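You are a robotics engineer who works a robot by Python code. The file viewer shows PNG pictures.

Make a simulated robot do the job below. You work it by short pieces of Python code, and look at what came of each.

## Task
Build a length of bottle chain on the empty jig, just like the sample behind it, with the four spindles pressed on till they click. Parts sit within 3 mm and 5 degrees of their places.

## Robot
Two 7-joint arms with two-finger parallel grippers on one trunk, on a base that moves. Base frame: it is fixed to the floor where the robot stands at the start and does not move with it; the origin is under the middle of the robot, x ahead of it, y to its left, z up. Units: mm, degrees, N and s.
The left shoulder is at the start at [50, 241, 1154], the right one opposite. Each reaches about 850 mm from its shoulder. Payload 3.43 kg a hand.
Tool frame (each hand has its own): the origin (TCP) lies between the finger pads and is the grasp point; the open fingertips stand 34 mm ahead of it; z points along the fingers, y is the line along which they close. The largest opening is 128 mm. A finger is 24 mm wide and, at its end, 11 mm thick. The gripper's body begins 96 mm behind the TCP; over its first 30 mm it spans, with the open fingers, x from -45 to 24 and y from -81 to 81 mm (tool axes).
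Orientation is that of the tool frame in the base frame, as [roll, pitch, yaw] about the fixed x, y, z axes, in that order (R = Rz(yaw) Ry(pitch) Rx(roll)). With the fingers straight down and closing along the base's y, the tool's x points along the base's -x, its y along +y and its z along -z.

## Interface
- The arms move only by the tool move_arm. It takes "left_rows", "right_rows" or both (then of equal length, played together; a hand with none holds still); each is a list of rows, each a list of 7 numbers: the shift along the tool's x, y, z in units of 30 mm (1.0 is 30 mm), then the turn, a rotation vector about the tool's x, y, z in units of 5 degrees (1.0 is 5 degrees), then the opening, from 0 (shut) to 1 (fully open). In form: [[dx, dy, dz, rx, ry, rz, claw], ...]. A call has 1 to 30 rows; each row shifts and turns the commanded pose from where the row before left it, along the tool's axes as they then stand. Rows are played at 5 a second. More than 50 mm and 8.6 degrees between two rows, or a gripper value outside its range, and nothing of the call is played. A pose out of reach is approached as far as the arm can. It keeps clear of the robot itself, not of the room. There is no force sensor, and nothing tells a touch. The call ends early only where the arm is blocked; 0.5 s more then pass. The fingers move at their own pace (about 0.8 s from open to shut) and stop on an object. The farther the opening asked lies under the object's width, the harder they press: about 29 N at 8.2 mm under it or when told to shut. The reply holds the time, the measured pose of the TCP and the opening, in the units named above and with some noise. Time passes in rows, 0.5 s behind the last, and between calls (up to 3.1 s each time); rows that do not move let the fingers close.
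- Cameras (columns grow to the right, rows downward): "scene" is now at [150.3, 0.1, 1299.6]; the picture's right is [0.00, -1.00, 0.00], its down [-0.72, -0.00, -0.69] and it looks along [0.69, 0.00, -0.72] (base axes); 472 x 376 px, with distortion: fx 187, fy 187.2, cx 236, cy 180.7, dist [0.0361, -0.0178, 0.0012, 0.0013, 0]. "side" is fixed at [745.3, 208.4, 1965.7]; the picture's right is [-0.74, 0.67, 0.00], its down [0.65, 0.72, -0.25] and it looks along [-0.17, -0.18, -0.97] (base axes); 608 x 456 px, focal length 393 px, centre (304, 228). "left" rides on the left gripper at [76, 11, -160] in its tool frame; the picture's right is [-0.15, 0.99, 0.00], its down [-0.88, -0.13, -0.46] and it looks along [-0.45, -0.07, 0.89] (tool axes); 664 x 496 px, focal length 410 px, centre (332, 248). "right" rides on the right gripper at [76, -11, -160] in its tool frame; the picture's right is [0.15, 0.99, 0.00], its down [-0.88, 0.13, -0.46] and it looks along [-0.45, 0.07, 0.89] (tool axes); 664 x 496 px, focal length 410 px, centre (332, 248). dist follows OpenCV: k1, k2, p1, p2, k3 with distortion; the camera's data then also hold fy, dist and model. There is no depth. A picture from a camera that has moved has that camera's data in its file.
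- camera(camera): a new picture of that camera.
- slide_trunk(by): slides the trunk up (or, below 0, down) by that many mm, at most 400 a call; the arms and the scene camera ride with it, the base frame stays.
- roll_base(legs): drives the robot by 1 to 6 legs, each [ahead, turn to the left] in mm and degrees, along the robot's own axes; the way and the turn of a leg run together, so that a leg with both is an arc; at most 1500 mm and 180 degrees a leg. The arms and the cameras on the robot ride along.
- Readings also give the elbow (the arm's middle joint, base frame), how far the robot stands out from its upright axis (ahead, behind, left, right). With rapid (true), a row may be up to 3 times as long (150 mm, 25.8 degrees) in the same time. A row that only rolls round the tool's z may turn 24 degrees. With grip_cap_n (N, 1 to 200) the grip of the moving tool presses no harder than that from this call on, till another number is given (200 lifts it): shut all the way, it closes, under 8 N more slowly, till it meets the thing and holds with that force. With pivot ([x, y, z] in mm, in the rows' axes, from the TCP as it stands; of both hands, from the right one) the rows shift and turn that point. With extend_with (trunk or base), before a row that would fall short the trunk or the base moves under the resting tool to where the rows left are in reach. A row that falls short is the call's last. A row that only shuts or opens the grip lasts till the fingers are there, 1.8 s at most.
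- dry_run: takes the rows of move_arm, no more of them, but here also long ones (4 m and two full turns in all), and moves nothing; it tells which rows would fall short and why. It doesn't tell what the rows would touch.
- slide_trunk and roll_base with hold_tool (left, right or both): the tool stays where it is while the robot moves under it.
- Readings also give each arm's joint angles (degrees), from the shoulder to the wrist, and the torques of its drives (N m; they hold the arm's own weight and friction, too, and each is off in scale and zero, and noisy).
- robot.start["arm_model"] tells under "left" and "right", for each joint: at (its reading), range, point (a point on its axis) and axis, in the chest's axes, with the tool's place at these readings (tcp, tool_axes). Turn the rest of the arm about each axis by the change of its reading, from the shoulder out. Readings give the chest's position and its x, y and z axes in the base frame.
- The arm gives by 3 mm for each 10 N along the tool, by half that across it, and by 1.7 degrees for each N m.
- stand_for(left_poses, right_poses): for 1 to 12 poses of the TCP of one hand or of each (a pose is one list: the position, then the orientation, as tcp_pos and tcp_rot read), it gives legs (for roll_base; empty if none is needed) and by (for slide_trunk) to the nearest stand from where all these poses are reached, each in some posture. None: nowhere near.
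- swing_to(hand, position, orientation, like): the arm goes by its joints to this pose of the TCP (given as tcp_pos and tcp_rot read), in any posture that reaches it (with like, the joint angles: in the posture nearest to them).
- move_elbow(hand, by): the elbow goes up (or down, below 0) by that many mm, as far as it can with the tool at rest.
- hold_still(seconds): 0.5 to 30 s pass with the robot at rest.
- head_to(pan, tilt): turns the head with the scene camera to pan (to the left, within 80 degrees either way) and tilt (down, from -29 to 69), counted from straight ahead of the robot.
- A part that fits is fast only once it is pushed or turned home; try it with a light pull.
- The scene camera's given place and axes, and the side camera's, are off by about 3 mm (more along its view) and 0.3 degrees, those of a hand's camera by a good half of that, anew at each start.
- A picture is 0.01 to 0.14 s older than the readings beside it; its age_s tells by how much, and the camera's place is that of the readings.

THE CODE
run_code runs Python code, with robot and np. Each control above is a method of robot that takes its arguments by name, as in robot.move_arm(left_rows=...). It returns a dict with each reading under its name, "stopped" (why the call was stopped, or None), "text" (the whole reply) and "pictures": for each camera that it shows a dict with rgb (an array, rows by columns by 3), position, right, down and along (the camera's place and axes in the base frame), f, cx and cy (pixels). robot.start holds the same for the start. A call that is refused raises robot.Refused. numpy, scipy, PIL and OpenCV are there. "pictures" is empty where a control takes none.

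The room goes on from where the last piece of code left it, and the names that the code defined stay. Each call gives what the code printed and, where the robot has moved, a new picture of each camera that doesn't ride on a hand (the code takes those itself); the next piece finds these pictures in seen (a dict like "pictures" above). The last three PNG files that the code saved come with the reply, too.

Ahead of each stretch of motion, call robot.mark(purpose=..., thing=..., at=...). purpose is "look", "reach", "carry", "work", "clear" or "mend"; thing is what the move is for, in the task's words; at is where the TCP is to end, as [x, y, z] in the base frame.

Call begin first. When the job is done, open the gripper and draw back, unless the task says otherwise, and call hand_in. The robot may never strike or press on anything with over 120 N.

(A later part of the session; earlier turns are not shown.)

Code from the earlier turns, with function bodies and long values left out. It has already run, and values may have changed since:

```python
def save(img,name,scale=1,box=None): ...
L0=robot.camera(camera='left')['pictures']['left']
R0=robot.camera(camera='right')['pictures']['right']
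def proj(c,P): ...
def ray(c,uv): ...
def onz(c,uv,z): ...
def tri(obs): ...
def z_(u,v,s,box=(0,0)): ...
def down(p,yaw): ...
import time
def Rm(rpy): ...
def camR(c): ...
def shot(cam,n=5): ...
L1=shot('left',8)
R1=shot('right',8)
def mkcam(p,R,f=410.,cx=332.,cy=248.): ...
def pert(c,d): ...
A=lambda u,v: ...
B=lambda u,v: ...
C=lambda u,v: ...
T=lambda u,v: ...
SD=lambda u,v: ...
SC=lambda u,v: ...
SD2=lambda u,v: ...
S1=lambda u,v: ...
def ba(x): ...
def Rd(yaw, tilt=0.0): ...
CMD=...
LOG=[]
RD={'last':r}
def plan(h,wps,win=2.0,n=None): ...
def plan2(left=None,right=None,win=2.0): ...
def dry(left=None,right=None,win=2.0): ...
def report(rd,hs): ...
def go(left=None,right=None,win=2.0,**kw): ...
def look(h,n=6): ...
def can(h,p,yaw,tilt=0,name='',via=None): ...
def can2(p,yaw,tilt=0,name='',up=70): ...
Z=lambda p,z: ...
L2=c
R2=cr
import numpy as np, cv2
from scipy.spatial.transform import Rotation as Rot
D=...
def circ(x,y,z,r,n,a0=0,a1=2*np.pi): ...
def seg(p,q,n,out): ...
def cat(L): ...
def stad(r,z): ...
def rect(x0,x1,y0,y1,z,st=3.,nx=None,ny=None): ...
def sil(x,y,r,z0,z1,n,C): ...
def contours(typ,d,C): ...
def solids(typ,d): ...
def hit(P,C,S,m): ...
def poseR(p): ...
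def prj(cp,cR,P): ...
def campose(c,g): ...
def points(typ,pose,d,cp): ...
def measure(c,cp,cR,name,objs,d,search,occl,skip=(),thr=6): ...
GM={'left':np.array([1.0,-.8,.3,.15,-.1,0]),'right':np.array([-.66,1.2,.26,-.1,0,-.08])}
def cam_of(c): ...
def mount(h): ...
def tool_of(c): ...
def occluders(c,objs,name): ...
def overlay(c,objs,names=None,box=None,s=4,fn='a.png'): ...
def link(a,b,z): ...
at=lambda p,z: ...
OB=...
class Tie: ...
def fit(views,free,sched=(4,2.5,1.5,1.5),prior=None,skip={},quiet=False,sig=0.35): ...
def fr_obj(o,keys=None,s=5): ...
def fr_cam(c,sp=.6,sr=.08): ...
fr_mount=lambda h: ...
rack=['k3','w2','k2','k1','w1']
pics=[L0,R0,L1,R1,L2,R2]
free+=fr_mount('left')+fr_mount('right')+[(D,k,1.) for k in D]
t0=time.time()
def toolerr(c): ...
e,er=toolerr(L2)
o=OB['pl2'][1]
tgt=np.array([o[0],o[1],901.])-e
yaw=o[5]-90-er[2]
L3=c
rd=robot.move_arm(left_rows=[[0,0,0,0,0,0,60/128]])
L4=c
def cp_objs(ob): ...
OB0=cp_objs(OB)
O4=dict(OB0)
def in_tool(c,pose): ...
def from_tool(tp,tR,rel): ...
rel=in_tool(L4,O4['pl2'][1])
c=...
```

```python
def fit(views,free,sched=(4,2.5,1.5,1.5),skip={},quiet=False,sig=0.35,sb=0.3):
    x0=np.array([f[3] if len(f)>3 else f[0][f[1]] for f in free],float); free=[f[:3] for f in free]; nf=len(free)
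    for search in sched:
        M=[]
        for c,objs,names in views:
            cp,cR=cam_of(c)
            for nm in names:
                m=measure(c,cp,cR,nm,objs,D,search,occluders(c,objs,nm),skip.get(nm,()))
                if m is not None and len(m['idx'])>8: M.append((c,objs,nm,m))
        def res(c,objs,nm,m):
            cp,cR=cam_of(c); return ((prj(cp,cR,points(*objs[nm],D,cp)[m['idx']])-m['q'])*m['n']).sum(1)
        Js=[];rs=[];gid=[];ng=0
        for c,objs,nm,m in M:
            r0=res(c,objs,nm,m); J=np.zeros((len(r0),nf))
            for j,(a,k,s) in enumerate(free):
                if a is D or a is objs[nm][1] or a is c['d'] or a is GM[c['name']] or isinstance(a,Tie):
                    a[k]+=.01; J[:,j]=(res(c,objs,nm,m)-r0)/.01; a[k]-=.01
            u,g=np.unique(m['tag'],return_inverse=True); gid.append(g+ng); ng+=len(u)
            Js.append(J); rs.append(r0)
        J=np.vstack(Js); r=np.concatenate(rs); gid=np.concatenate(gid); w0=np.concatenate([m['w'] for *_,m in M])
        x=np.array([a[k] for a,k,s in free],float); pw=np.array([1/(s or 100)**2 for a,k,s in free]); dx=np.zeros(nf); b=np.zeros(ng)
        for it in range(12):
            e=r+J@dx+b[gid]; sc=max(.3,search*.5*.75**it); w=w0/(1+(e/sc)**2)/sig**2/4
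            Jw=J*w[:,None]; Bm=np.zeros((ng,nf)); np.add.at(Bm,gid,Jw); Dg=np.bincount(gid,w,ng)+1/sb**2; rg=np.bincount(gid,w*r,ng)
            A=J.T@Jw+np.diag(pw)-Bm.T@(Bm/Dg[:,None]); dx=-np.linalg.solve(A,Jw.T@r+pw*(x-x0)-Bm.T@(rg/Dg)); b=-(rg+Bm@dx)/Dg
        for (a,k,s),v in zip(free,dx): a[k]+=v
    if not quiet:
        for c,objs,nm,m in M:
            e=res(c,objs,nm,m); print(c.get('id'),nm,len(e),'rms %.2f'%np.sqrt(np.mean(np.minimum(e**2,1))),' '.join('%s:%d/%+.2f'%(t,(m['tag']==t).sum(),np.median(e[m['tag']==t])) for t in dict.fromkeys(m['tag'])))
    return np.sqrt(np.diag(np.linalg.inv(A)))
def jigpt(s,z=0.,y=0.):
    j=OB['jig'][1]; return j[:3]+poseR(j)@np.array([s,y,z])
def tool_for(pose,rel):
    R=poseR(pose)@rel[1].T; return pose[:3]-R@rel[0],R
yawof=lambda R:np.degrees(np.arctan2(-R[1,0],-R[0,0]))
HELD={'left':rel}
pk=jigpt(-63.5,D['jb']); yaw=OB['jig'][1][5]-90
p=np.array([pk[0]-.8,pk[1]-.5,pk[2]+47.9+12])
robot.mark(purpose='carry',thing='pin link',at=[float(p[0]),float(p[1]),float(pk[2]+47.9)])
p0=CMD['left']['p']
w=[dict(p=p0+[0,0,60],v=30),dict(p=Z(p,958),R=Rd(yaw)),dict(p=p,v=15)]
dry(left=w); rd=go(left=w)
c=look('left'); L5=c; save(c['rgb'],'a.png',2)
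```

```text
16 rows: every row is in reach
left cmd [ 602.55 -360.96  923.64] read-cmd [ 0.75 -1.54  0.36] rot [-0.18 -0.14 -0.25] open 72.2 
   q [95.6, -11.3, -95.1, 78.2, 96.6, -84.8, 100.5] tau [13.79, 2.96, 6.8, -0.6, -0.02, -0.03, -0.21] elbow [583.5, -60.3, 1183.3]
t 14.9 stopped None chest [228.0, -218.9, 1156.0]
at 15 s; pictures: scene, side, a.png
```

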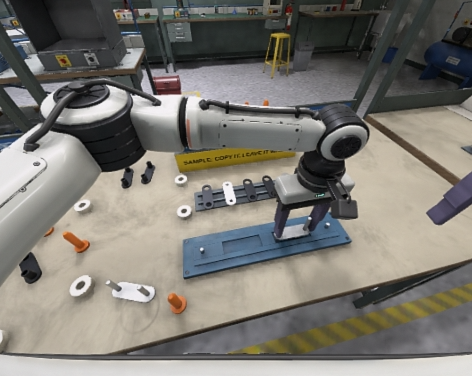

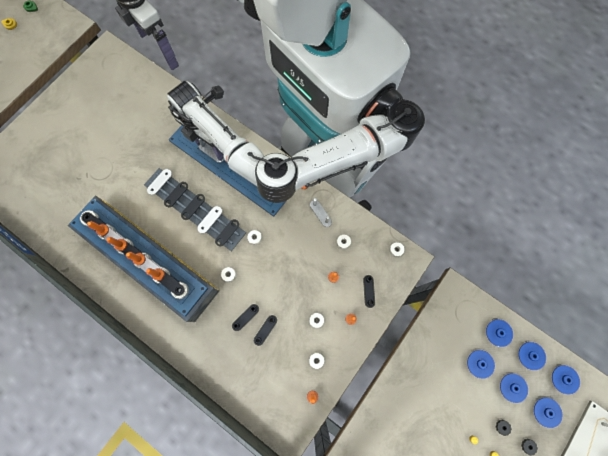

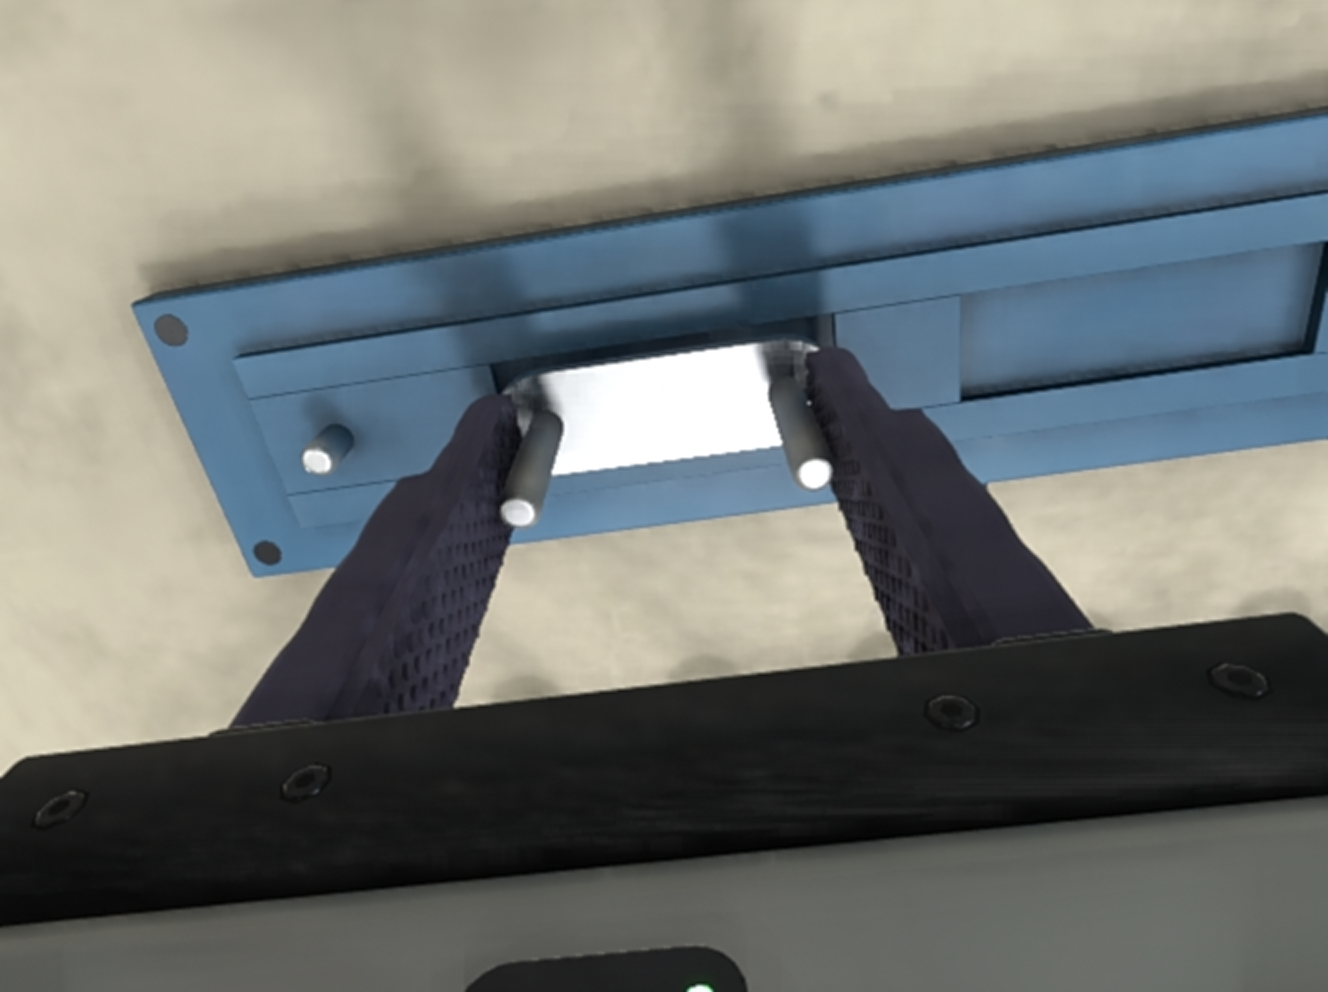

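```python
O5=dict(OB0); O5['pl2']=('pin',from_tool(*tool_of(L5),rel))
fit([(L5,O5,['jig'])],fr_cam(L5,2,.15),quiet=True); O5['pl2'][1][:]=from_tool(*tool_of(L5),rel)
pics=[L0,R0,L1,R1,L2,R2,L3]
free=[(Tie([o[1] for k,o in OB0.items() if k not in rack]),2,None),(Tie([OB0[k][1] for k in rack]),2,None)]
for o in OB0.values(): free+=fr_obj(o)
for c in pics+[L5]: free+=fr_cam(c)
free+=fr_mount('left')+fr_mount('right')+[(D,k,1.) for k in D]
sg=fit([(c,OB0,list(OB0)) for c in pics]+[(L5,O5,['jig'])],free,sched=(2,1.5,1.5),quiet=True)
print({k:round(float(v),2) for k,v in D.items()}); print(GM)
for c in pics+[L5]: print(c['id'],c['d'])
OB=cp_objs(OB0); print(OB['jig'][1],OB[rack[0]][1])
O5['pl2'][1][:]=from_tool(*tool_of(L5),rel)
print(fit([(L5,O5,['jig','pl2'])],fr_obj(O5['pl2'],(0,1,2,5),2)+fr_obj(O5['pl2'],(3,4),.3)))
def injig(pose):
    j=OB['jig'][1]; R=poseR(j); return np.r_[R.T@(pose[:3]-j[:3]),Rot.from_matrix(R.T@poseR(pose)).as_euler('xyz',degrees=True)]
print('in jig',injig(O5['pl2'][1])); print('tool err',toolerr(L5)); rel5=in_tool(L5,O5['pl2'][1]); print(rel5[0])
overlay(L5,O5,['jig','pl2'],box=(50,110,480,300))
```

```text
{'t': 4.28, 'pw': 14.46, 'pww': 14.61, 'pr': 4.46, 'ph': 52.44, 'ptr': 3.45, 'br': 7.6, 'bi': 4.88, 'bh': 27.39, 'rr': 19.86, 'ri': 8.24, 'rh': 16.52, 'kr': 8.24, 'wr': 4.39, 'fr': 14.82, 'fh': 6.84, 'sr': 7.63, 'sh': 68.82, 'str': 3.62, 'jb': 12.64, 'jr': 17.03, 'jph': 33.63, 'jw': 44.75, 'jl': 204.66, 'scr': 4.48, 'scx': 195.95, 'scy': 36.01, 'sch': 13.41, 'rw': 26.56, 'rl': 179.43, 'pkw': 15.69, 'pkl': 47.5}
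{'left': array([ 1.3 , -0.82, -0.32,  0.11, -0.15, -0.05]), 'right': array([-1.14,  0.71,  0.26, -0.13,  0.  , -0.06])}
s0 [ 0.38 -0.49  0.14  0.08  0.05 -0.03]
s1 [-0.24 -0.2  -0.01  0.05 -0.04 -0.  ]
s2 [-0.25 -0.14  0.18  0.01 -0.08  0.02]
s3 [-0.13  0.23  0.33 -0.06 -0.   -0.09]
0 [-0.41 -0.01 -0.31  0.    0.07 -0.03]
1 [ 0.21  0.08 -0.29 -0.01  0.04  0.08]
2 [ 0.36  0.82 -0.25 -0.09 -0.03 -0.03]
4 [ 0.11 -0.3   0.2   0.02 -0.05  0.06]
[ 590.86 -298.39  850.86    0.      0.    101.14] [ 727.59 -138.98  866.48    0.      0.     11.01]
4 jig 315 rms 0.23 base:86/+0.01 raise:95/-0.07 screw:41/+0.08 pocket-1:8/+0.48 jtop-1:28/+0.01 jsil-1:13/-0.43 pocket1:44/+0.04
4 pl2 228 rms 0.35 plate:93/+0.04 topa:28/+0.16 sila:47/-0.37 foota:7/-0.02 topb:24/+0.34 silb:24/-0.09 footb:5/-0.23
[0.13 0.09 0.31 0.11 0.1  0.14]
in jig [-64.5   -0.53  26.28   0.21   0.23  -0.33]
tool err (array([ 0.97, -1.18,  1.08]), array([-0.18, -0.18, -0.24]))
[-0.29  0.67 47.58]
at 15 s; pictures: a.png
```

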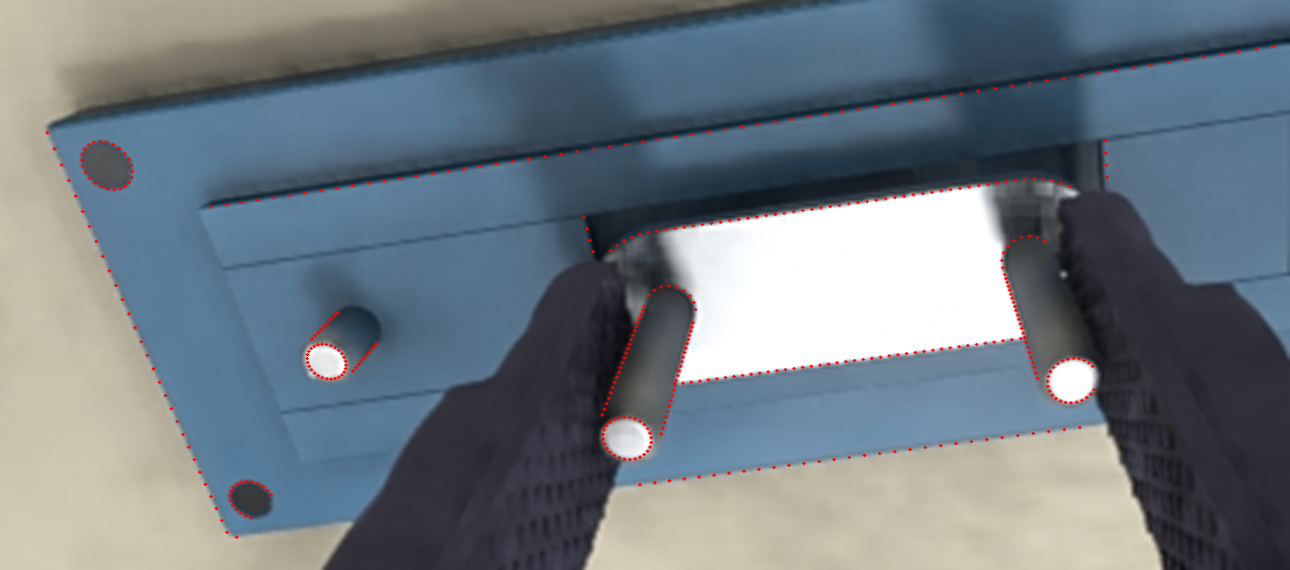

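```python
def jigpose(s,z,y=0.,yaw=0.): return np.r_[jigpt(s,z,y),0,0,OB['jig'][1][5]+yaw]
def nudge(h,cur,tgt,dz=None,useyaw=True,gain=1.):
    """waypoint that takes the held part from pose cur to pose tgt (xy, yaw), and by dz in height"""
    cm=CMD[h]; dy=((tgt[5]-cur[5]+90)%180-90) if useyaw else 0.
    Rz=Rm([0,0,dy]); off=cur[:3]-cm['p']; d=(tgt[:3]-cur[:3])*[gain,gain,1]
    if dz is not None: d[2]=dz
    return dict(p=cm['p']+d+off-Rz@off,R=Rz@cm['R'])
def held_fit(h,c,objs,nm,refs,rel,free=(0,1,2,5),zs=.5,skip={},quiet=False,tilt=.3):
    objs[nm][1][:]=from_tool(*tool_of(c),rel)
    fit([(c,objs,refs)],fr_cam(c,1.5,.1),quiet=True,skip=skip)
    objs[nm][1][:]=from_tool(*tool_of(c),rel)
    sg=fit([(c,objs,refs+[nm])],fr_cam(c,1.5,.1)+[(objs[nm][1],k,(zs if k==2 else 3)) for k in free]+(fr_obj(objs[nm],(3,4),tilt) if tilt else []),skip=skip,quiet=quiet)
    r=in_tool(c,objs[nm][1]); print('in jig',injig(objs[nm][1]),'in tool',r[0],'tool err',*toolerr(c),'d',c['d'])
    return r
w=nudge('left',O5['pl2'][1],jigpose(-63.5,D['jr']+2)); w['v']=5
rd=go(left=[w],win=1)
c=look('left'); O=cp_objs(OB); r6=held_fit('left',c,O,'pl2',['jig'],rel5)
overlay(c,O,['jig','pl2'],box=(50,110,480,300))
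```

```text
left cmd [ 601.84 -360.09  916.39] read-cmd [-1.24 -1.11  0.31] rot [-0.29 -0.06 -0.17] open 72.2 
   q [94.9, -11.0, -95.7, 78.8, 95.9, -84.1, 101.4] tau [13.54, 2.81, 7.03, -0.48, 0.13, -0.13, -0.29] elbow [581.7, -59.1, 1180.7]
t 15.8 stopped None chest [228.1, -218.9, 1156.0]
5 jig 344 rms 0.33 base:84/+0.02 basen:31/+0.73 raise:94/-0.24 screw:46/+0.12 pocket-1:5/+0.23 jtop-1:28/-0.22 jsil-1:17/-0.63 pocket1:39/+0.09
5 pl2 226 rms 0.33 plate:93/+0.00 topa:28/+0.10 sila:46/-0.40 foota:7/-0.07 topb:24/+0.23 silb:24/-0.06 footb:4/-0.07
in jig [-62.66   0.64  19.09   0.25   0.29   0.19] in tool [-0.28  0.67 47.58] tool err [ 0.22 -0.38  1.15] [-0.29 -0.17 -0.06] d [-0.21  0.44 -1.73 -0.01 -0.03 -0.05]
at 16 s; pictures: scene, side, a.png
```

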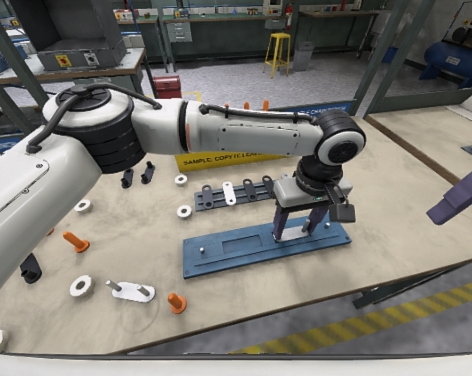

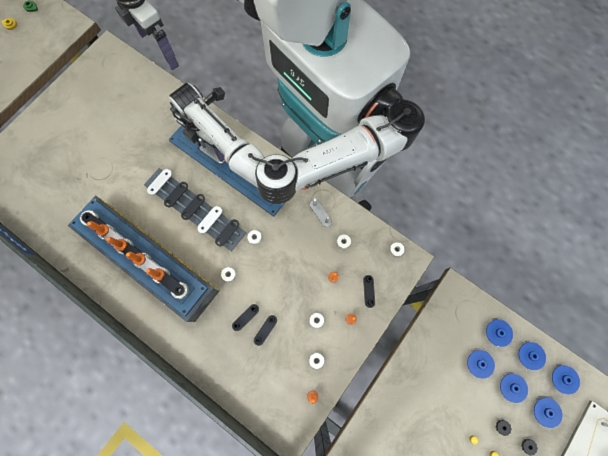

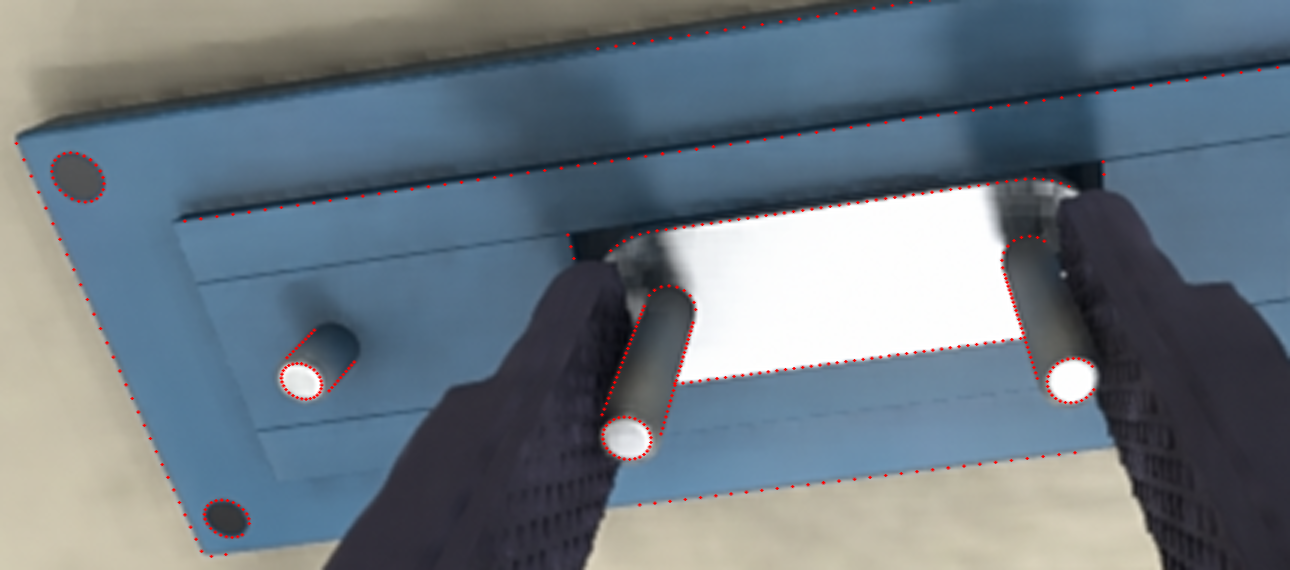

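```python
L6=c
def rectify(c,z,x0,x1,y0,y1,res=.1,pose=None):
    pose=OB['jig'][1] if pose is None else pose
    xs=np.arange(x0,x1,res); ys=np.arange(y0,y1,res); X,Y=np.meshgrid(xs,ys)
    P=np.stack([X.ravel(),Y.ravel(),X.ravel()*0+z],1)@poseR(pose).T+pose[:3]
    uv=prj(*cam_of(c),P)-.5
    return cv2.remap(c['f32'],uv[:,0].reshape(X.shape).astype(np.float32),uv[:,1].reshape(X.shape).astype(np.float32),cv2.INTER_CUBIC),xs,ys
from scipy.signal import find_peaks
for cc in (L5,L6):
    for x0,x1 in ((-175,-170),(-140,-120),(-12,12)):
        im,xs,ys=rectify(cc,D['jr'],x0,x1,-50,50); p=im.mean((1,2)); pk,_=find_peaks(-p,prominence=2); print(x0,x1,ys[pk])
    im,xs,ys=rectify(cc,D['jr'],-190,120,10,14); p=im.mean((0,2)); g=np.abs(np.gradient(p)); pk,_=find_peaks(g,height=.5,distance=8); print(xs[pk])
im,xs,ys=rectify(L6,D['jr'],-130,20,-30,30); save(np.clip((im/255)**.6*255,0,255).astype(np.uint8)[::-1],'a.png')
```

```text
-175 -170 [-27.8 -15.7 -10.5  -7.6  -2.4  14.8  27.3  46.6]
-140 -120 [-40.3 -33.3 -20.4  14.9  27.3  46.6]
-12 12 [-16.   14.8  27.3  46.6]
[-180.3 -116.7 -111.  -109.8  -94.7  -87.4  -85.2  -83.5  -79.5  -75.6  -72.2  -60.   -56.2  -44.7  -24.1  -21.9  -20.9  -18.6  -17.5  -16.6  -15.7   16.2
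   21.3  101.2  102.3  103.3  105.4  107.7  109.3]
-175 -170 [-41.5 -27.9 -15.7 -11.2  -2.5  14.9  27.4  47. ]
-140 -120 [-43.9 -36.1 -12.5  14.9  27.4  46.9]
-12 12 [-38.1  14.8  27.4  46.9]
[-180.3 -113.9 -113.  -110.8 -109.6 -104.2 -101.2 -100.   -97.9  -96.9  -95.4  -94.4  -93.3  -92.1  -91.   -88.2  -87.2  -85.8  -84.5  -82.   -80.7  -78.2
  -76.9  -75.5  -74.5  -73.2  -71.6  -70.7  -69.4  -67.   -65.7  -64.6  -63.2  -62.   -60.9  -59.9  -59.   -57.6  -56.3  -55.3  -53.9  -52.6  -51.5  -50.2
  -48.9  -47.9  -46.5  -44.1  -42.8  -40.4  -39.2  -38.3  -37.2  -36.2  -35.1  -34.1  -33.1  -32.2  -31.4  -29.6  -28.3  -27.2  -26.   -24.9  -23.4  -22.1
  -21.   -19.6  -17.1  -16.2  -14.9   16.7   20.6  101.7  102.6  103.4  105.5  106.3  107.2]
code25:14: RuntimeWarning: invalid value encountered in power
  im,xs,ys=rectify(L6,D['jr'],-130,20,-30,30); save(np.clip((im/255)**.6*255,0,255).astype(np.uint8)[::-1],'a.png')
code25:14: RuntimeWarning: invalid value encountered in cast
  im,xs,ys=rectify(L6,D['jr'],-130,20,-30,30); save(np.clip((im/255)**.6*255,0,255).astype(np.uint8)[::-1],'a.png')
at 16 s; pictures: a.png
```

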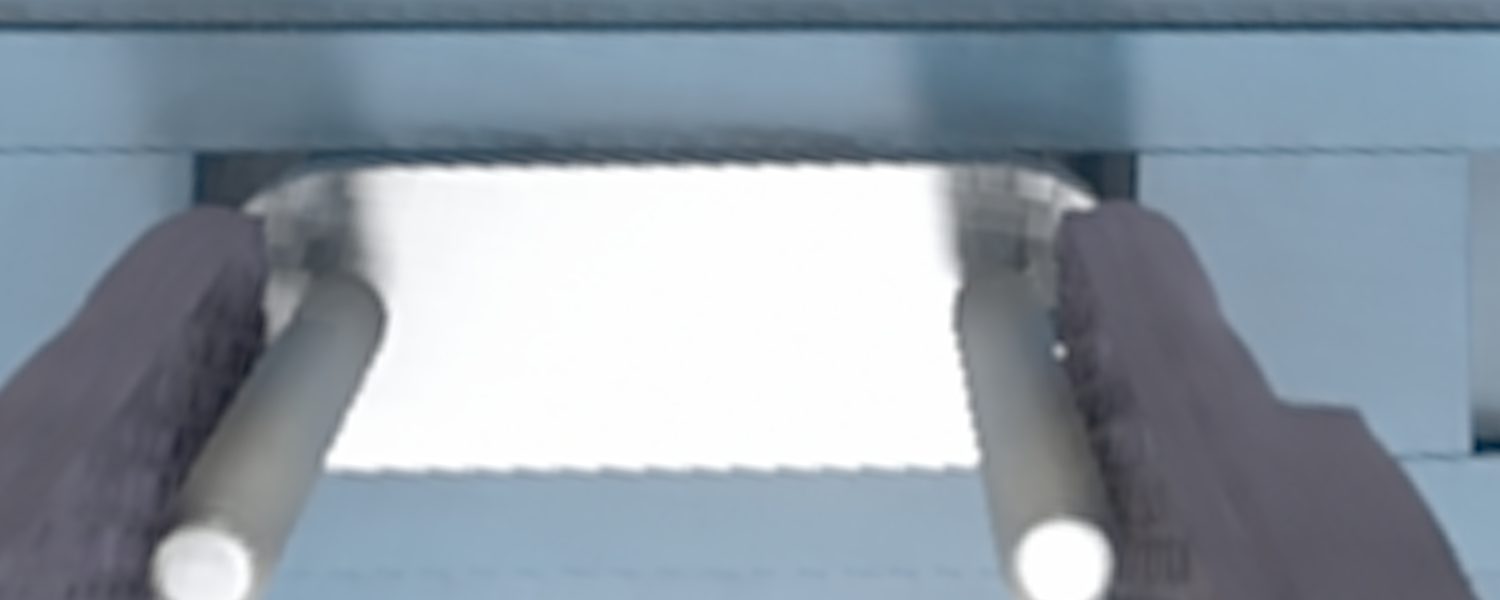

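```python
src=open('vis.py').read()
src=src.replace("""            L.append((circ(sx*5*H,0,d['jph'],d['ptr'],28),1,0,'jtop%d'%sx));""","""            L.append((cat([seg([a,sx*d['smw'],d['jr']],[b,sx*d['smw'],d['jr']],n,[0,sx,0]) for a,b,n in ((-177,-114,30),(-13,13,14),(114,177,30))]),2,0,'seam'))
            L.append((circ(sx*5*H,0,d['jr'],d['pr'],20),-1,1,'jfoot%d'%sx))
            L.append((circ(sx*5*H,0,d['jph'],d['ptr'],28),1,0,'jtop%d'%sx));""")
src=src.replace("""    mag=np.where((p==0)|(p*lum<0),mag,0)
""","""    mag=np.where((p==0)|(p*lum<0),mag,0)
    gl=pr.mean(-1); gp=np.pad(gl,((0,0),(3,3)),mode='edge'); rid=np.minimum(gp[:,:-10],gp[:,10:])-gl[:,2:-2]
    mag=np.where(p==2,np.maximum(rid,0)*2.5,mag)
""")
src=src.replace("""-d['rw'],d['rw'],d['jr'],nx=120,ny=18)""","""-d['rw'],d['rw'],d['jr'],nx=50,ny=10)""")
open('vis.py','w').write(src)
def reload_vis():
    global D
    Dk=D; exec(open('vis.py').read(),globals()); 
    for k,v in D.items(): Dk.setdefault(k,v)
    D=Dk
reload_vis(); D['smw']=15.3
O6=O
def refit(extra,sched=(2,1.5,1.5),pics=(L0,R0,L1,R1,L2,R2,L3),quiet=True,more=[]):
    free=[(Tie([o[1] for k,o in OB0.items() if k not in rack]),2,None),(Tie([OB0[k][1] for k in rack]),2,None)]
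    for o in OB0.values(): free+=fr_obj(o)
    for c,ob,nm in extra: ob['jig']=OB0['jig']
    for c in list(pics)+[e[0] for e in extra]: free+=fr_cam(c,.8,.08)
    free+=fr_mount('left')+fr_mount('right')+[(D,k,1.) for k in D]+more
    sg=fit([(c,OB0,list(OB0)) for c in pics]+extra,free,sched=sched,quiet=quiet)
    print({k:round(float(v),2) for k,v in D.items()}); print(GM)
    for c in list(pics)+[e[0] for e in extra]: print(c['id'],c['d'],end='; ')
    OB['jig'][1][:]=OB0['jig'][1]; print(OB['jig'][1])
refit([(L5,O5,['jig']),(L6,O6,['jig'])])
for cc,oo in ((L5,O5),(L6,O6)):
    r6=held_fit('left',cc,oo,'pl2',['jig'],rel5)
    for x0,x1 in ((-175,-170),(-12,12)):
        im,xs,ys=rectify(cc,D['jr'],x0,x1,-20,20); p=im.mean((1,2)); pk,_=find_peaks(-p,prominence=2); print(x0,x1,ys[pk])
```

```text
{'t': 4.32, 'pw': 14.46, 'pww': 14.62, 'pr': 4.48, 'ph': 52.48, 'ptr': 3.48, 'br': 7.6, 'bi': 4.88, 'bh': 27.41, 'rr': 19.87, 'ri': 8.25, 'rh': 16.59, 'kr': 8.25, 'wr': 4.4, 'fr': 14.82, 'fh': 6.88, 'sr': 7.63, 'sh': 68.84, 'str': 3.62, 'jb': 12.73, 'jr': 17.98, 'jph': 33.65, 'jw': 44.65, 'jl': 204.48, 'scr': 4.48, 'scx': 195.83, 'scy': 36.01, 'sch': 13.41, 'rw': 26.88, 'rl': 179.57, 'pkw': 15.21, 'pkl': 47.08, 'smw': 15.21}
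{'left': array([ 1.15, -0.85, -0.46,  0.09, -0.14, -0.06]), 'right': array([-1.15,  0.59,  0.32, -0.14,  0.01, -0.06])}
s0 [ 0.48 -0.73  0.38  0.07  0.04 -0.03]; s1 [-0.41 -0.26 -0.    0.04 -0.03 -0.01]; s2 [-0.33 -0.19  0.43  0.02 -0.07  0.03]; s3 [-0.17  0.23  0.55 -0.06  0.   -0.09]; 0 [-0.4  -0.02 -0.12  0.01  0.08 -0.02]; 1 [ 0.29  0.18 -0.47 -0.01  0.04  0.08]; 2 [ 0.4   0.86 -0.05 -0.07 -0.03 -0.02]; 4 [ 0.34 -0.43  0.34  0.02 -0.04  0.07]; 5 [-0.21  0.29 -1.1  -0.02 -0.01 -0.04]; [ 590.9  -298.34  850.72    0.      0.    101.14]
4 jig 323 rms 0.20 base:86/+0.03 raise:39/-0.03 screw:42/+0.08 pocket-1:8/+0.00 seam:53/+0.10 jfoot-1:10/-0.07 jtop-1:28/-0.13 jsil-1:13/-0.50 pocket1:44/+0.07
4 pl2 228 rms 0.34 plate:93/+0.05 topa:28/+0.20 sila:47/-0.31 foota:7/+0.03 topb:24/+0.43 silb:24/-0.04 footb:5/-0.20
in jig [-64.32  -0.43  26.33   0.17   0.21  -0.31] in tool [-0.24  0.58 47.46] tool err [ 0.91 -0.87  0.88] [-0.18 -0.19 -0.24] d [ 0.42 -0.46  0.36  0.01 -0.05  0.06]
-175 -170 [-15.2  -9.6  -7.2  -2.5  15.1]
-12 12 [-15.6  15.2]
5 jig 355 rms 0.27 base:84/+0.03 basen:34/+0.55 raise:39/-0.08 screw:48/+0.08 pocket-1:4/+0.04 seam:54/+0.03 jfoot-1:10/-0.11 jtop-1:28/-0.25 jsil-1:16/-0.54 pocket1:38/+0.09
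5 pl2 226 rms 0.33 plate:93/+0.01 topa:28/+0.17 sila:46/-0.37 foota:7/-0.04 topb:24/+0.32 silb:24/-0.00 footb:4/-0.03
in jig [-62.76   0.58  18.82   0.22   0.28   0.21] in tool [-0.22  0.57 47.46] tool err [ 0.36 -0.32  0.61] [-0.27 -0.17 -0.06] d [-0.21  0.31 -1.18 -0.02 -0.01 -0.04]
-175 -170 [-15.2 -10.1  -2.5  15.2]
-12 12 [15.2]
at 16 s; pictures: none, as the robot has not moved
```

```python
w=nudge('left',O6['pl2'][1],jigpose(-63.5,0),dz=-0.3)
rd=go(left=[w],win=0)
c=look('left'); O=cp_objs(OB); r7=held_fit('left',c,O,'pl2',['jig'],r6,quiet=True)
```

```text
left cmd [ 602.56 -360.7   916.09] read-cmd [-0.16  0.3   1.01] rot [-0.31  0.04  0.03] open 72.2 
   q [94.9, -11.0, -95.7, 78.5, 96.0, -84.3, 101.0] tau [13.95, 2.21, 7.27, -0.73, -0.03, -0.13, -0.25] elbow [581.0, -61.3, 1179.4]
t 16.3 stopped None chest [228.0, -218.9, 1156.0]
in jig [-62.76  -0.34  18.79   0.28   0.29   0.18] in tool [-0.2   0.58 47.41] tool err [0.63 0.48 0.83] [-0.3  -0.11  0.12] d [ 1.13 -0.89  0.11 -0.    0.04 -0.03]
at 16 s; pictures: scene, side
```

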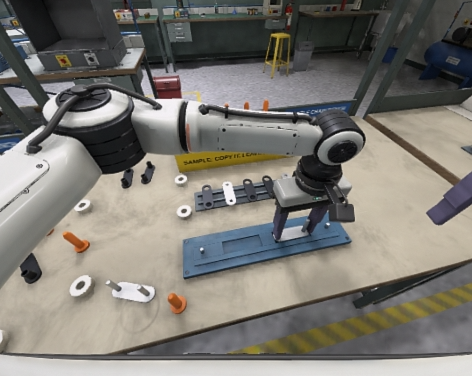

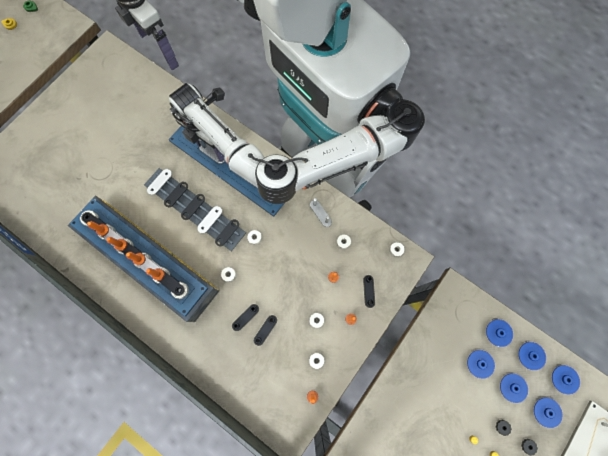

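```python
w=nudge('left',O['pl2'][1],jigpose(-63.5,0,-.1),dz=-0.3,useyaw=False); w['t']=1
rd=go(left=[w,dict(p=w['p']-[0,0,6.0],v=3)],win=0)
c=look('left'); O=cp_objs(OB); r8=held_fit('left',c,O,'pl2',['jig'],r7,zs=1.5)
overlay(c,O,['jig','pl2'],box=(50,110,480,300))
```

```text
left cmd [ 602.46 -361.47  909.79] read-cmd [-0.66 -1.03  1.91] rot [ 0.22 -0.06  0.13] open 72.2 
   q [94.4, -11.7, -96.1, 77.7, 95.6, -84.2, 100.9] tau [12.27, 2.04, 5.61, -0.92, -0.02, 0.44, -0.24] elbow [578.8, -64.3, 1177.1]
t 17.2 stopped None chest [227.7, -218.7, 1156.1]
7 jig 357 rms 0.29 base:83/-0.04 basen:34/+0.46 raise:38/-0.16 screw:45/+0.01 pocket-1:7/-0.20 seam:54/+0.01 jfoot-1:10/-0.09 jtop-1:28/-0.19 jsil-1:20/-0.42 pocket1:38/+0.03
7 pl2 227 rms 0.34 plate:93/+0.10 topa:28/+0.16 sila:47/-0.37 foota:7/+0.11 topb:24/+0.38 silb:24/-0.04 footb:4/-0.11
in jig [-64.15  -0.14  14.79   0.16   0.01   0.2 ] in tool [-0.18  0.59 47.35] tool err [ 0.78 -0.41  3.06] [ 0.   -0.16  0.16] d [ 0.03  0.22  0.07 -0.01 -0.05 -0.13]
at 17 s; pictures: scene, side, a.png
```

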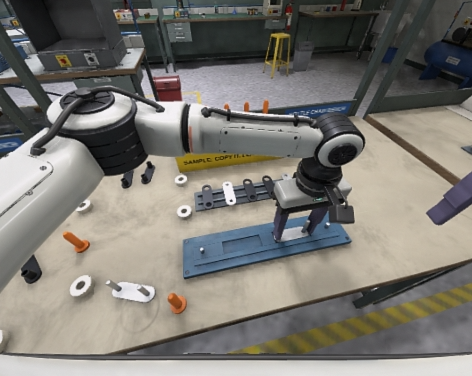

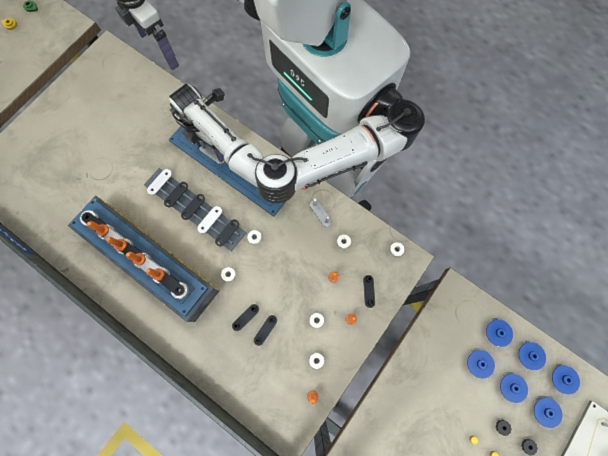

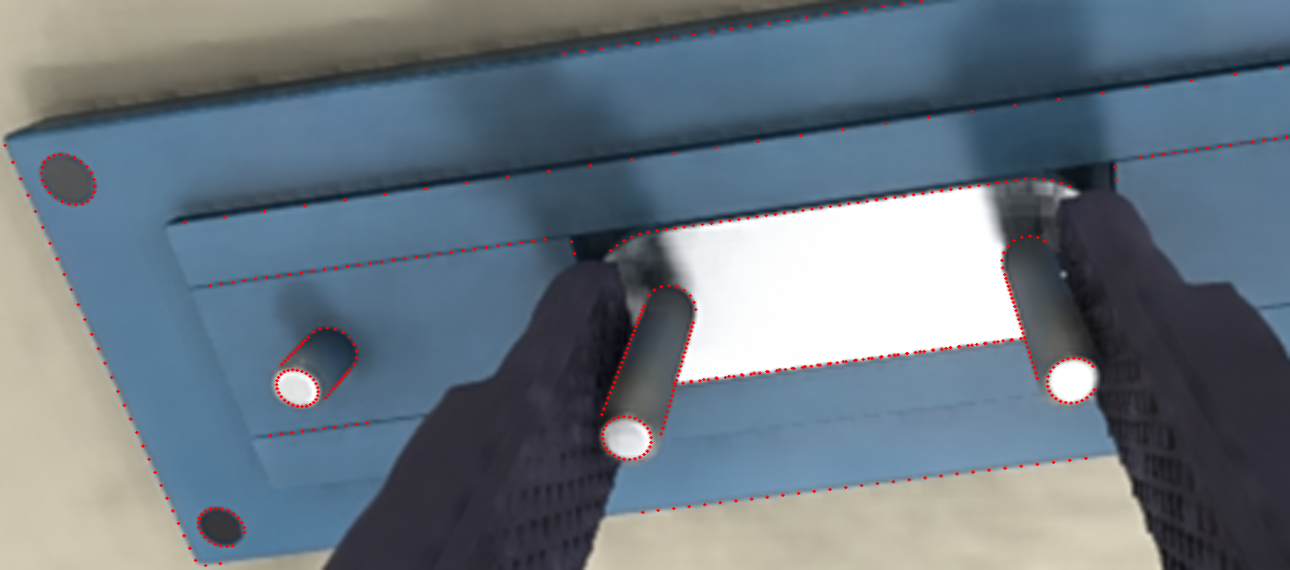

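```python
L8=c; O8=O
import matplotlib; matplotlib.use('Agg'); import matplotlib.pyplot as plt
fig,ax=plt.subplots(3,2,figsize=(14,10))
for cc,(x0,x1),a in ((L5,(100,116),ax[0,0]),(R2,(-24,-10),ax[0,1]),(L1,(10,24),ax[1,0]),(R1,(100,116),ax[1,1])):
    im,xs,ys=rectify(cc,D['jr'],x0,x1,-6,6); a.plot(xs,im.mean((0,2))); a.grid(); C=poseR(OB['jig'][1]).T@(cam_of(cc)[0]-OB['jig'][1][:3]); a.set_title(str(C))
for cc,(x0,x1),a in ((L5,(60,90),ax[2,0]),(R2,(-90,-40),ax[2,1])):
    im,xs,ys=rectify(cc,D['jr'],x0,x1,-22,52); a.plot(ys,im.mean((1,2))); a.grid(); C=poseR(OB['jig'][1]).T@(cam_of(cc)[0]-OB['jig'][1][:3]); a.set_title(str(C))
plt.savefig('a.png')
save(L5['rgb'],'b.png',8,(470,80,664,240))
```

```text
Traceback (most recent call last):
  File "code29", line 3, in <module>
    import matplotlib; matplotlib.use('Agg'); import matplotlib.pyplot as plt
    ^^^^^^^^^^^^^^^^^
ModuleNotFoundError: No module named 'matplotlib'
at 17 s; pictures: none, as the robot has not moved
```

```python
def band(cc,x0,x1,y0,y1,ax):
    im,xs,ys=rectify(cc,D['jr'],x0,x1,y0,y1,res=.25); C=poseR(OB['jig'][1]).T@(cam_of(cc)[0]-OB['jig'][1][:3])
    p=im.mean((0,2)) if ax==0 else im.mean((1,2)); t=xs if ax==0 else ys
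    g=np.gradient(p); print(cc['id'],'cam',C,'from',t[0],np.round(p).astype(int),'edges',t[g.argmin()],t[g.argmax()])
band(L5,105,114,-6,6,0); band(R2,-22,-13,-6,6,0); band(L1,13,22,-6,6,0); band(L5,60,90,-18,-11,1); band(L5,60,90,24,31,1)
save(L5['rgb'],'b.png',8,(470,80,664,240))
```

```text
4 cam [-51.53  77.08 233.57] from 105.0 [81 79 77 76 75 75 75 73 65 51 37 27 23 23 25 27 27 26 25 26 32 42 56 67 68 60 47 34 21  8  0 -1  0  0  0  0] edges 107.25 110.5
1 cam [-295.19  187.41  378.56] from -22.0 [111 111 111 111 111 110 107 102  95  85  74  63  53  44  38  34  33  35  42  51  63  77  93 108 121 132 139 143 144 145 144 143 142 141 141 141] edges -19.5 -16.5
s2 cam [302.82  -9.25 429.14] from 13.0 [131 131 132 133 134 135 136 136 136 134 130 123 113 101  88  73  59  46  36  30  28  30  36  44  54  64  73  81  87  91  94  95  96  96  96  97] edges 16.75 19.0
4 cam [-51.53  77.08 233.57] from -18.0 [124 124 123 123 123 124 126 127 126 119 103  81  57  35  21  16  21  30  42  54  62  66  67  68  69  70  73  76] edges -15.25 -13.5
4 cam [-51.53  77.08 233.57] from 24.0 [129 129 129 129 129 128 129 130 132 132 127 109  81  53  38  40  56  72  79  80  80  80  82  84  88  92  97 101] edges 27.0 28.0
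at 17 s; pictures: b.png
```

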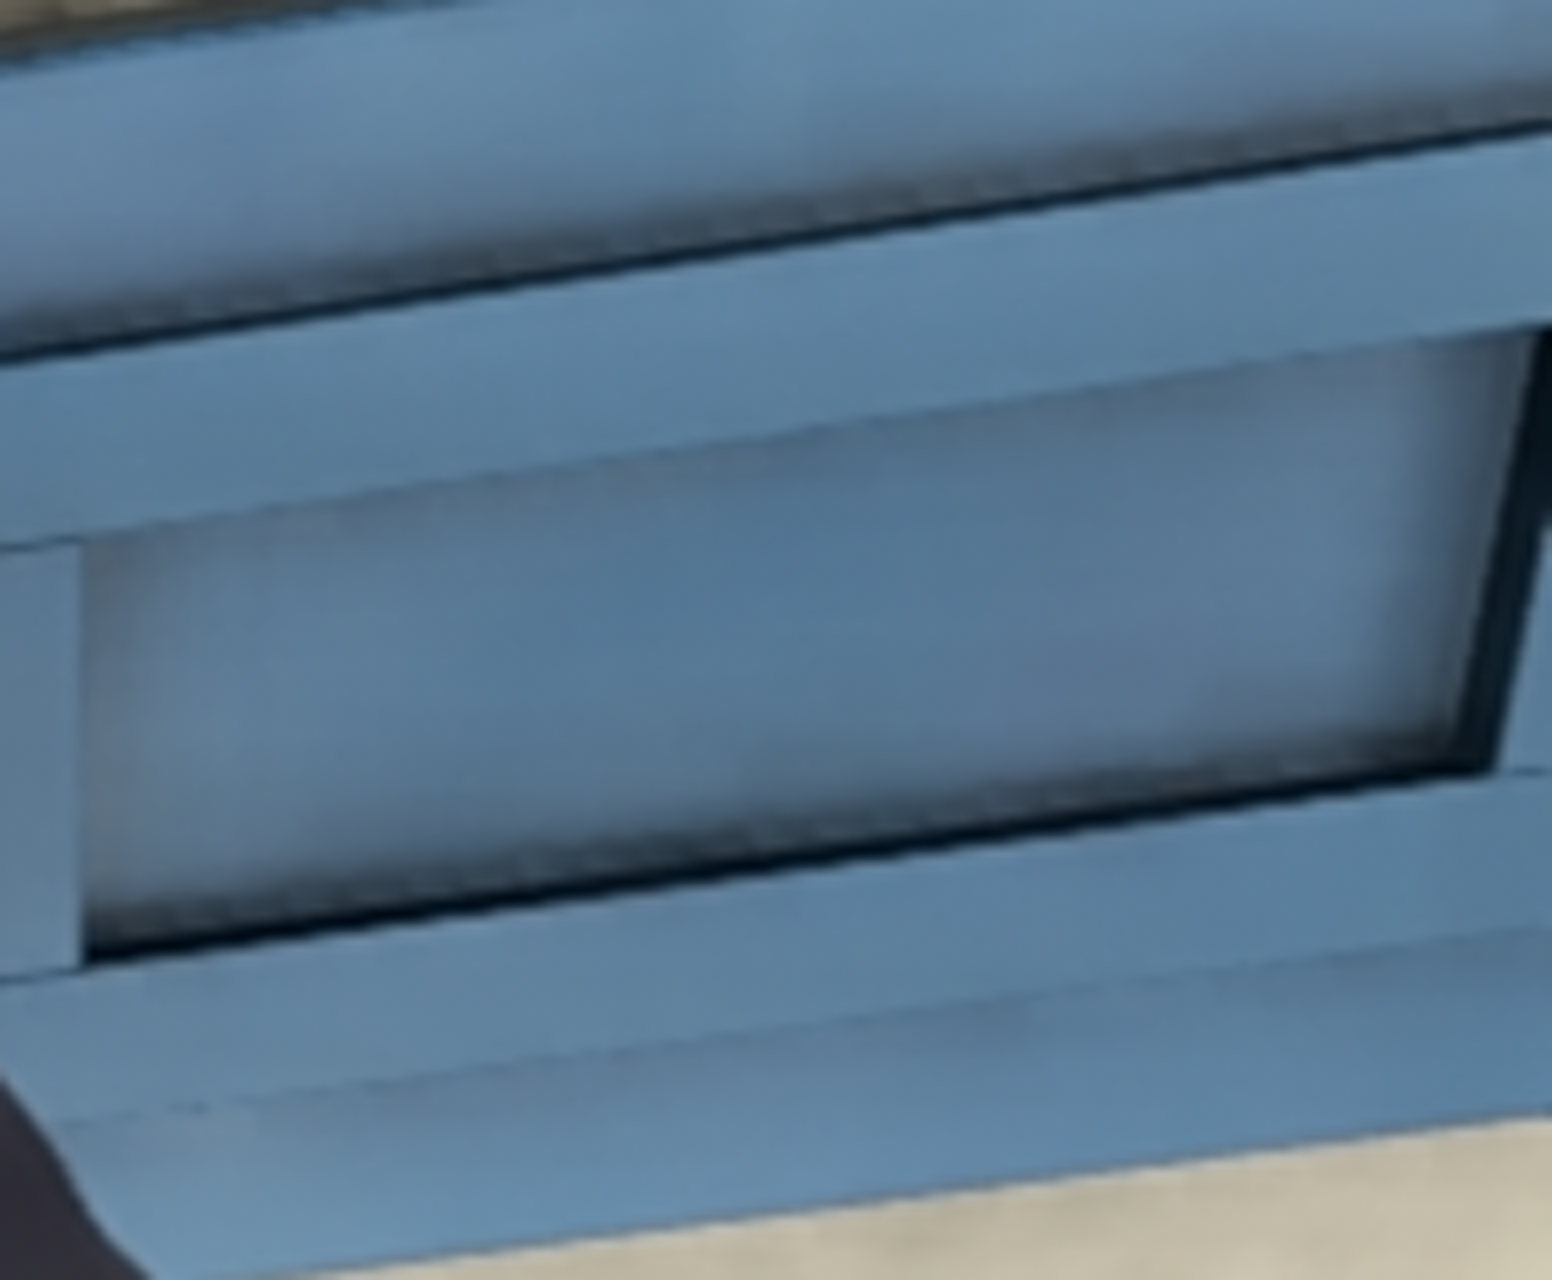

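```python
def grip(h,o,**kw):
    rd=robot.move_arm(**{h+'_rows':[[0,0,0,0,0,0,o/128]]},**kw); RD['last']=rd; CMD[h]['o']=o; LOG.append((rd,{k:dict(CMD[k]) for k in CMD})); report(rd,[h]); return rd
robot.mark(purpose='clear',thing='pin link',at=[602,-361,975])
grip('left',94)
c=look('left'); O=cp_objs(O8)
def seen_fit(c,O,refs,nms,keys=(0,1,2,3,4,5),zs=2,ts=1.5,quiet=False,skip={}):
    fit([(c,O,refs)],fr_cam(c,1.5,.1),quiet=True,skip=skip)
    fr=fr_cam(c,1.5,.1)
    for nm in nms: fr+=[(O[nm][1],k,(zs if k==2 else ts if k in(3,4) else 3)) for k in keys if not(k==5 and O[nm][0] in('roller','spindle'))]
    sg=fit([(c,O,list(dict.fromkeys(refs+nms)))],fr,quiet=quiet,skip=skip)
    for nm in nms: print(nm,'in jig',injig(O[nm][1]))
    print('sig',sg[6:12],'tool err',*toolerr(c))
seen_fit(c,O,['jig'],['pl2']); L9=c; O9=O
overlay(c,O,['jig','pl2'],box=(50,110,480,300))
```

```text
left cmd [ 602.46 -361.47  909.79] read-cmd [-0.96  0.27  0.41] rot [ 0.14 -0.18  0.13] open 93.9 
   q [94.2, -11.7, -96.3, 77.8, 95.4, -84.0, 101.0] tau [13.1, 2.49, 6.66, -0.18, 0.07, -0.04, -0.17] elbow [581.7, -62.9, 1174.5]
t 18.0 stopped None chest [227.9, -218.8, 1156.0]
8 jig 322 rms 0.29 base:79/-0.01 basen:42/+0.31 raise:38/-0.14 screw:24/-0.11 pocket-1:17/-0.06 seam:46/+0.07 jfoot-1:8/-0.12 jtop-1:28/-0.27 jsil-1:10/-0.55 pocket1:30/+0.02
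8 pl2 291 rms 0.32 plate:124/+0.10 topa:28/+0.26 sila:48/-0.09 foota:7/+0.01 topb:28/+0.11 silb:48/+0.10 footb:8/+0.06
pl2 in jig [-64.11  -0.35  14.12   0.15  -0.02   0.16]
sig [0.16 0.16 0.36 0.14 0.13 0.1 ] tool err [ 0.81 -0.49  0.74] [ 0.1  -0.21  0.13]
at 18 s; pictures: scene, side, a.png
```

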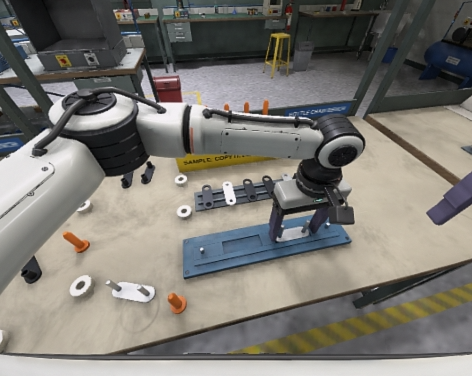

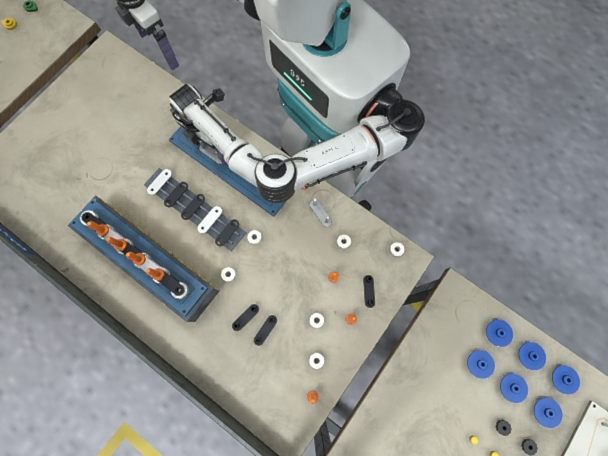

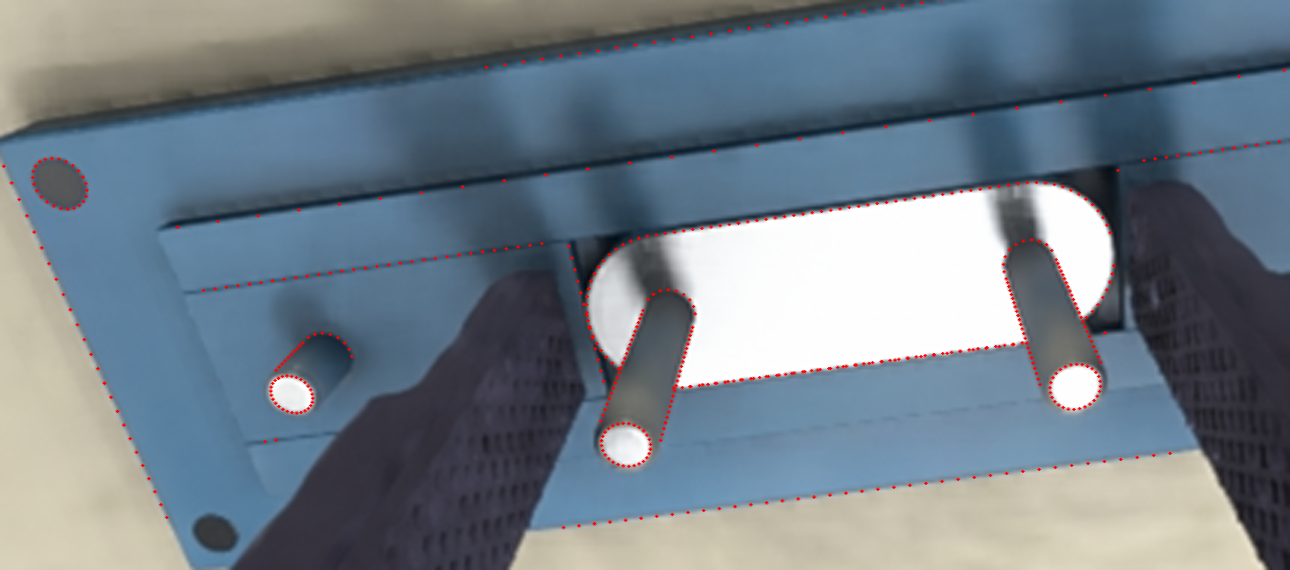

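```python
OB['pl2'][1][:]=O9['pl2'][1]
o=OB0['pl1'][1]; OB['pl1'][1][:]=o; Rg=Rd(o[5]-90,-10)
E={'left':np.array([.7,-.4,.7])}
g=np.array([o[0],o[1],887.5])-14*Rg[:,2]-E['left']; print(g)
robot.mark(purpose='reach',thing='pin link',at=[float(v) for v in g])
p0=CMD['left']['p']
w=[dict(p=Z(p0,985),v=32),dict(p=Z(g,980),R=Rg,o=92),dict(p=g,v=28)]
dry(left=w)
print(plan('left',w)[1]['path'])
```

```text
[487.12  -4.2  900.59]
16 rows: every row is in reach
[[ 602.46 -361.47  917.61]
 [ 602.46 -361.47  940.3 ]
 [ 601.43 -358.28  968.44]
 [ 594.46 -336.69  982.87]
 [ 581.78 -297.4   984.1 ]
 [ 568.3  -255.67  983.52]
 [ 554.83 -213.93  982.94]
 [ 541.36 -172.2   982.35]
 [ 527.88 -130.46  981.77]
 [ 514.41  -88.73  981.18]
 [ 500.93  -46.99  980.6 ]
 [ 490.74  -15.43  973.65]
 [ 487.13   -4.22  953.97]
 [ 487.12   -4.2   927.28]
 [ 487.12   -4.2   907.42]
 [ 487.12   -4.2   900.59]]
at 18 s; pictures: scene, side
```

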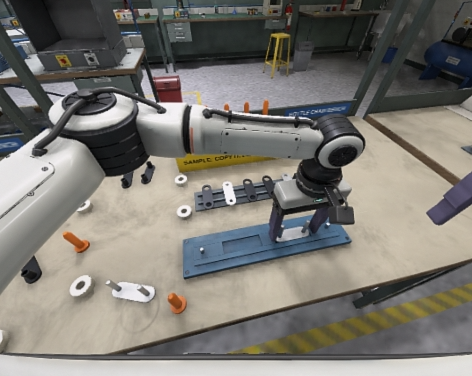

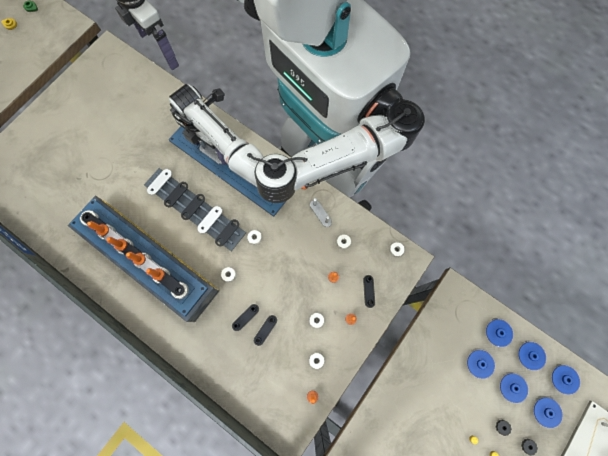

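```python
rd=go(left=w)
c=look('left'); L10=c
O=cp_objs(OB); fit([(c,O,['pl1','sp1','rB','jig'])],fr_cam(c,1.5,.1)); print(toolerr(c),in_tool(c,O['pl1'][1])[0])
save(c['rgb'],'a.png',2)
```

```text
left cmd [487.12  -4.2  900.59] read-cmd [ 0.78 -0.5  -0.49] rot [-0.11 -0.08  0.06] open 92.0 
   q [87.4, 60.7, -92.1, 139.4, 95.2, -91.4, 70.2] tau [9.29, 2.46, 5.23, 0.82, 0.3, -0.18, -0.21] elbow [454.1, 280.6, 1143.1]
t 21.7 stopped None chest [229.1, -217.8, 1151.6]
9 pl1 277 rms 0.42 plate:120/+0.30 topa:17/-0.73 sila:47/-0.23 foota:8/-0.05 topb:28/-0.18 silb:48/+0.01 footb:9/-0.35
9 sp1 146 rms 0.36 flange:26/-0.30 flangen:28/-0.03 sil:60/-0.36 top:15/-0.15 foot:17/-0.10
9 rB 149 rms 0.42 top:99/+0.03 hole:50/-0.30
(array([ 2.46, -1.33,  0.12]), array([-0.12, -0.09, -0.11])) [-4.34  0.72 49.99]
at 22 s; pictures: scene, side, a.png
```

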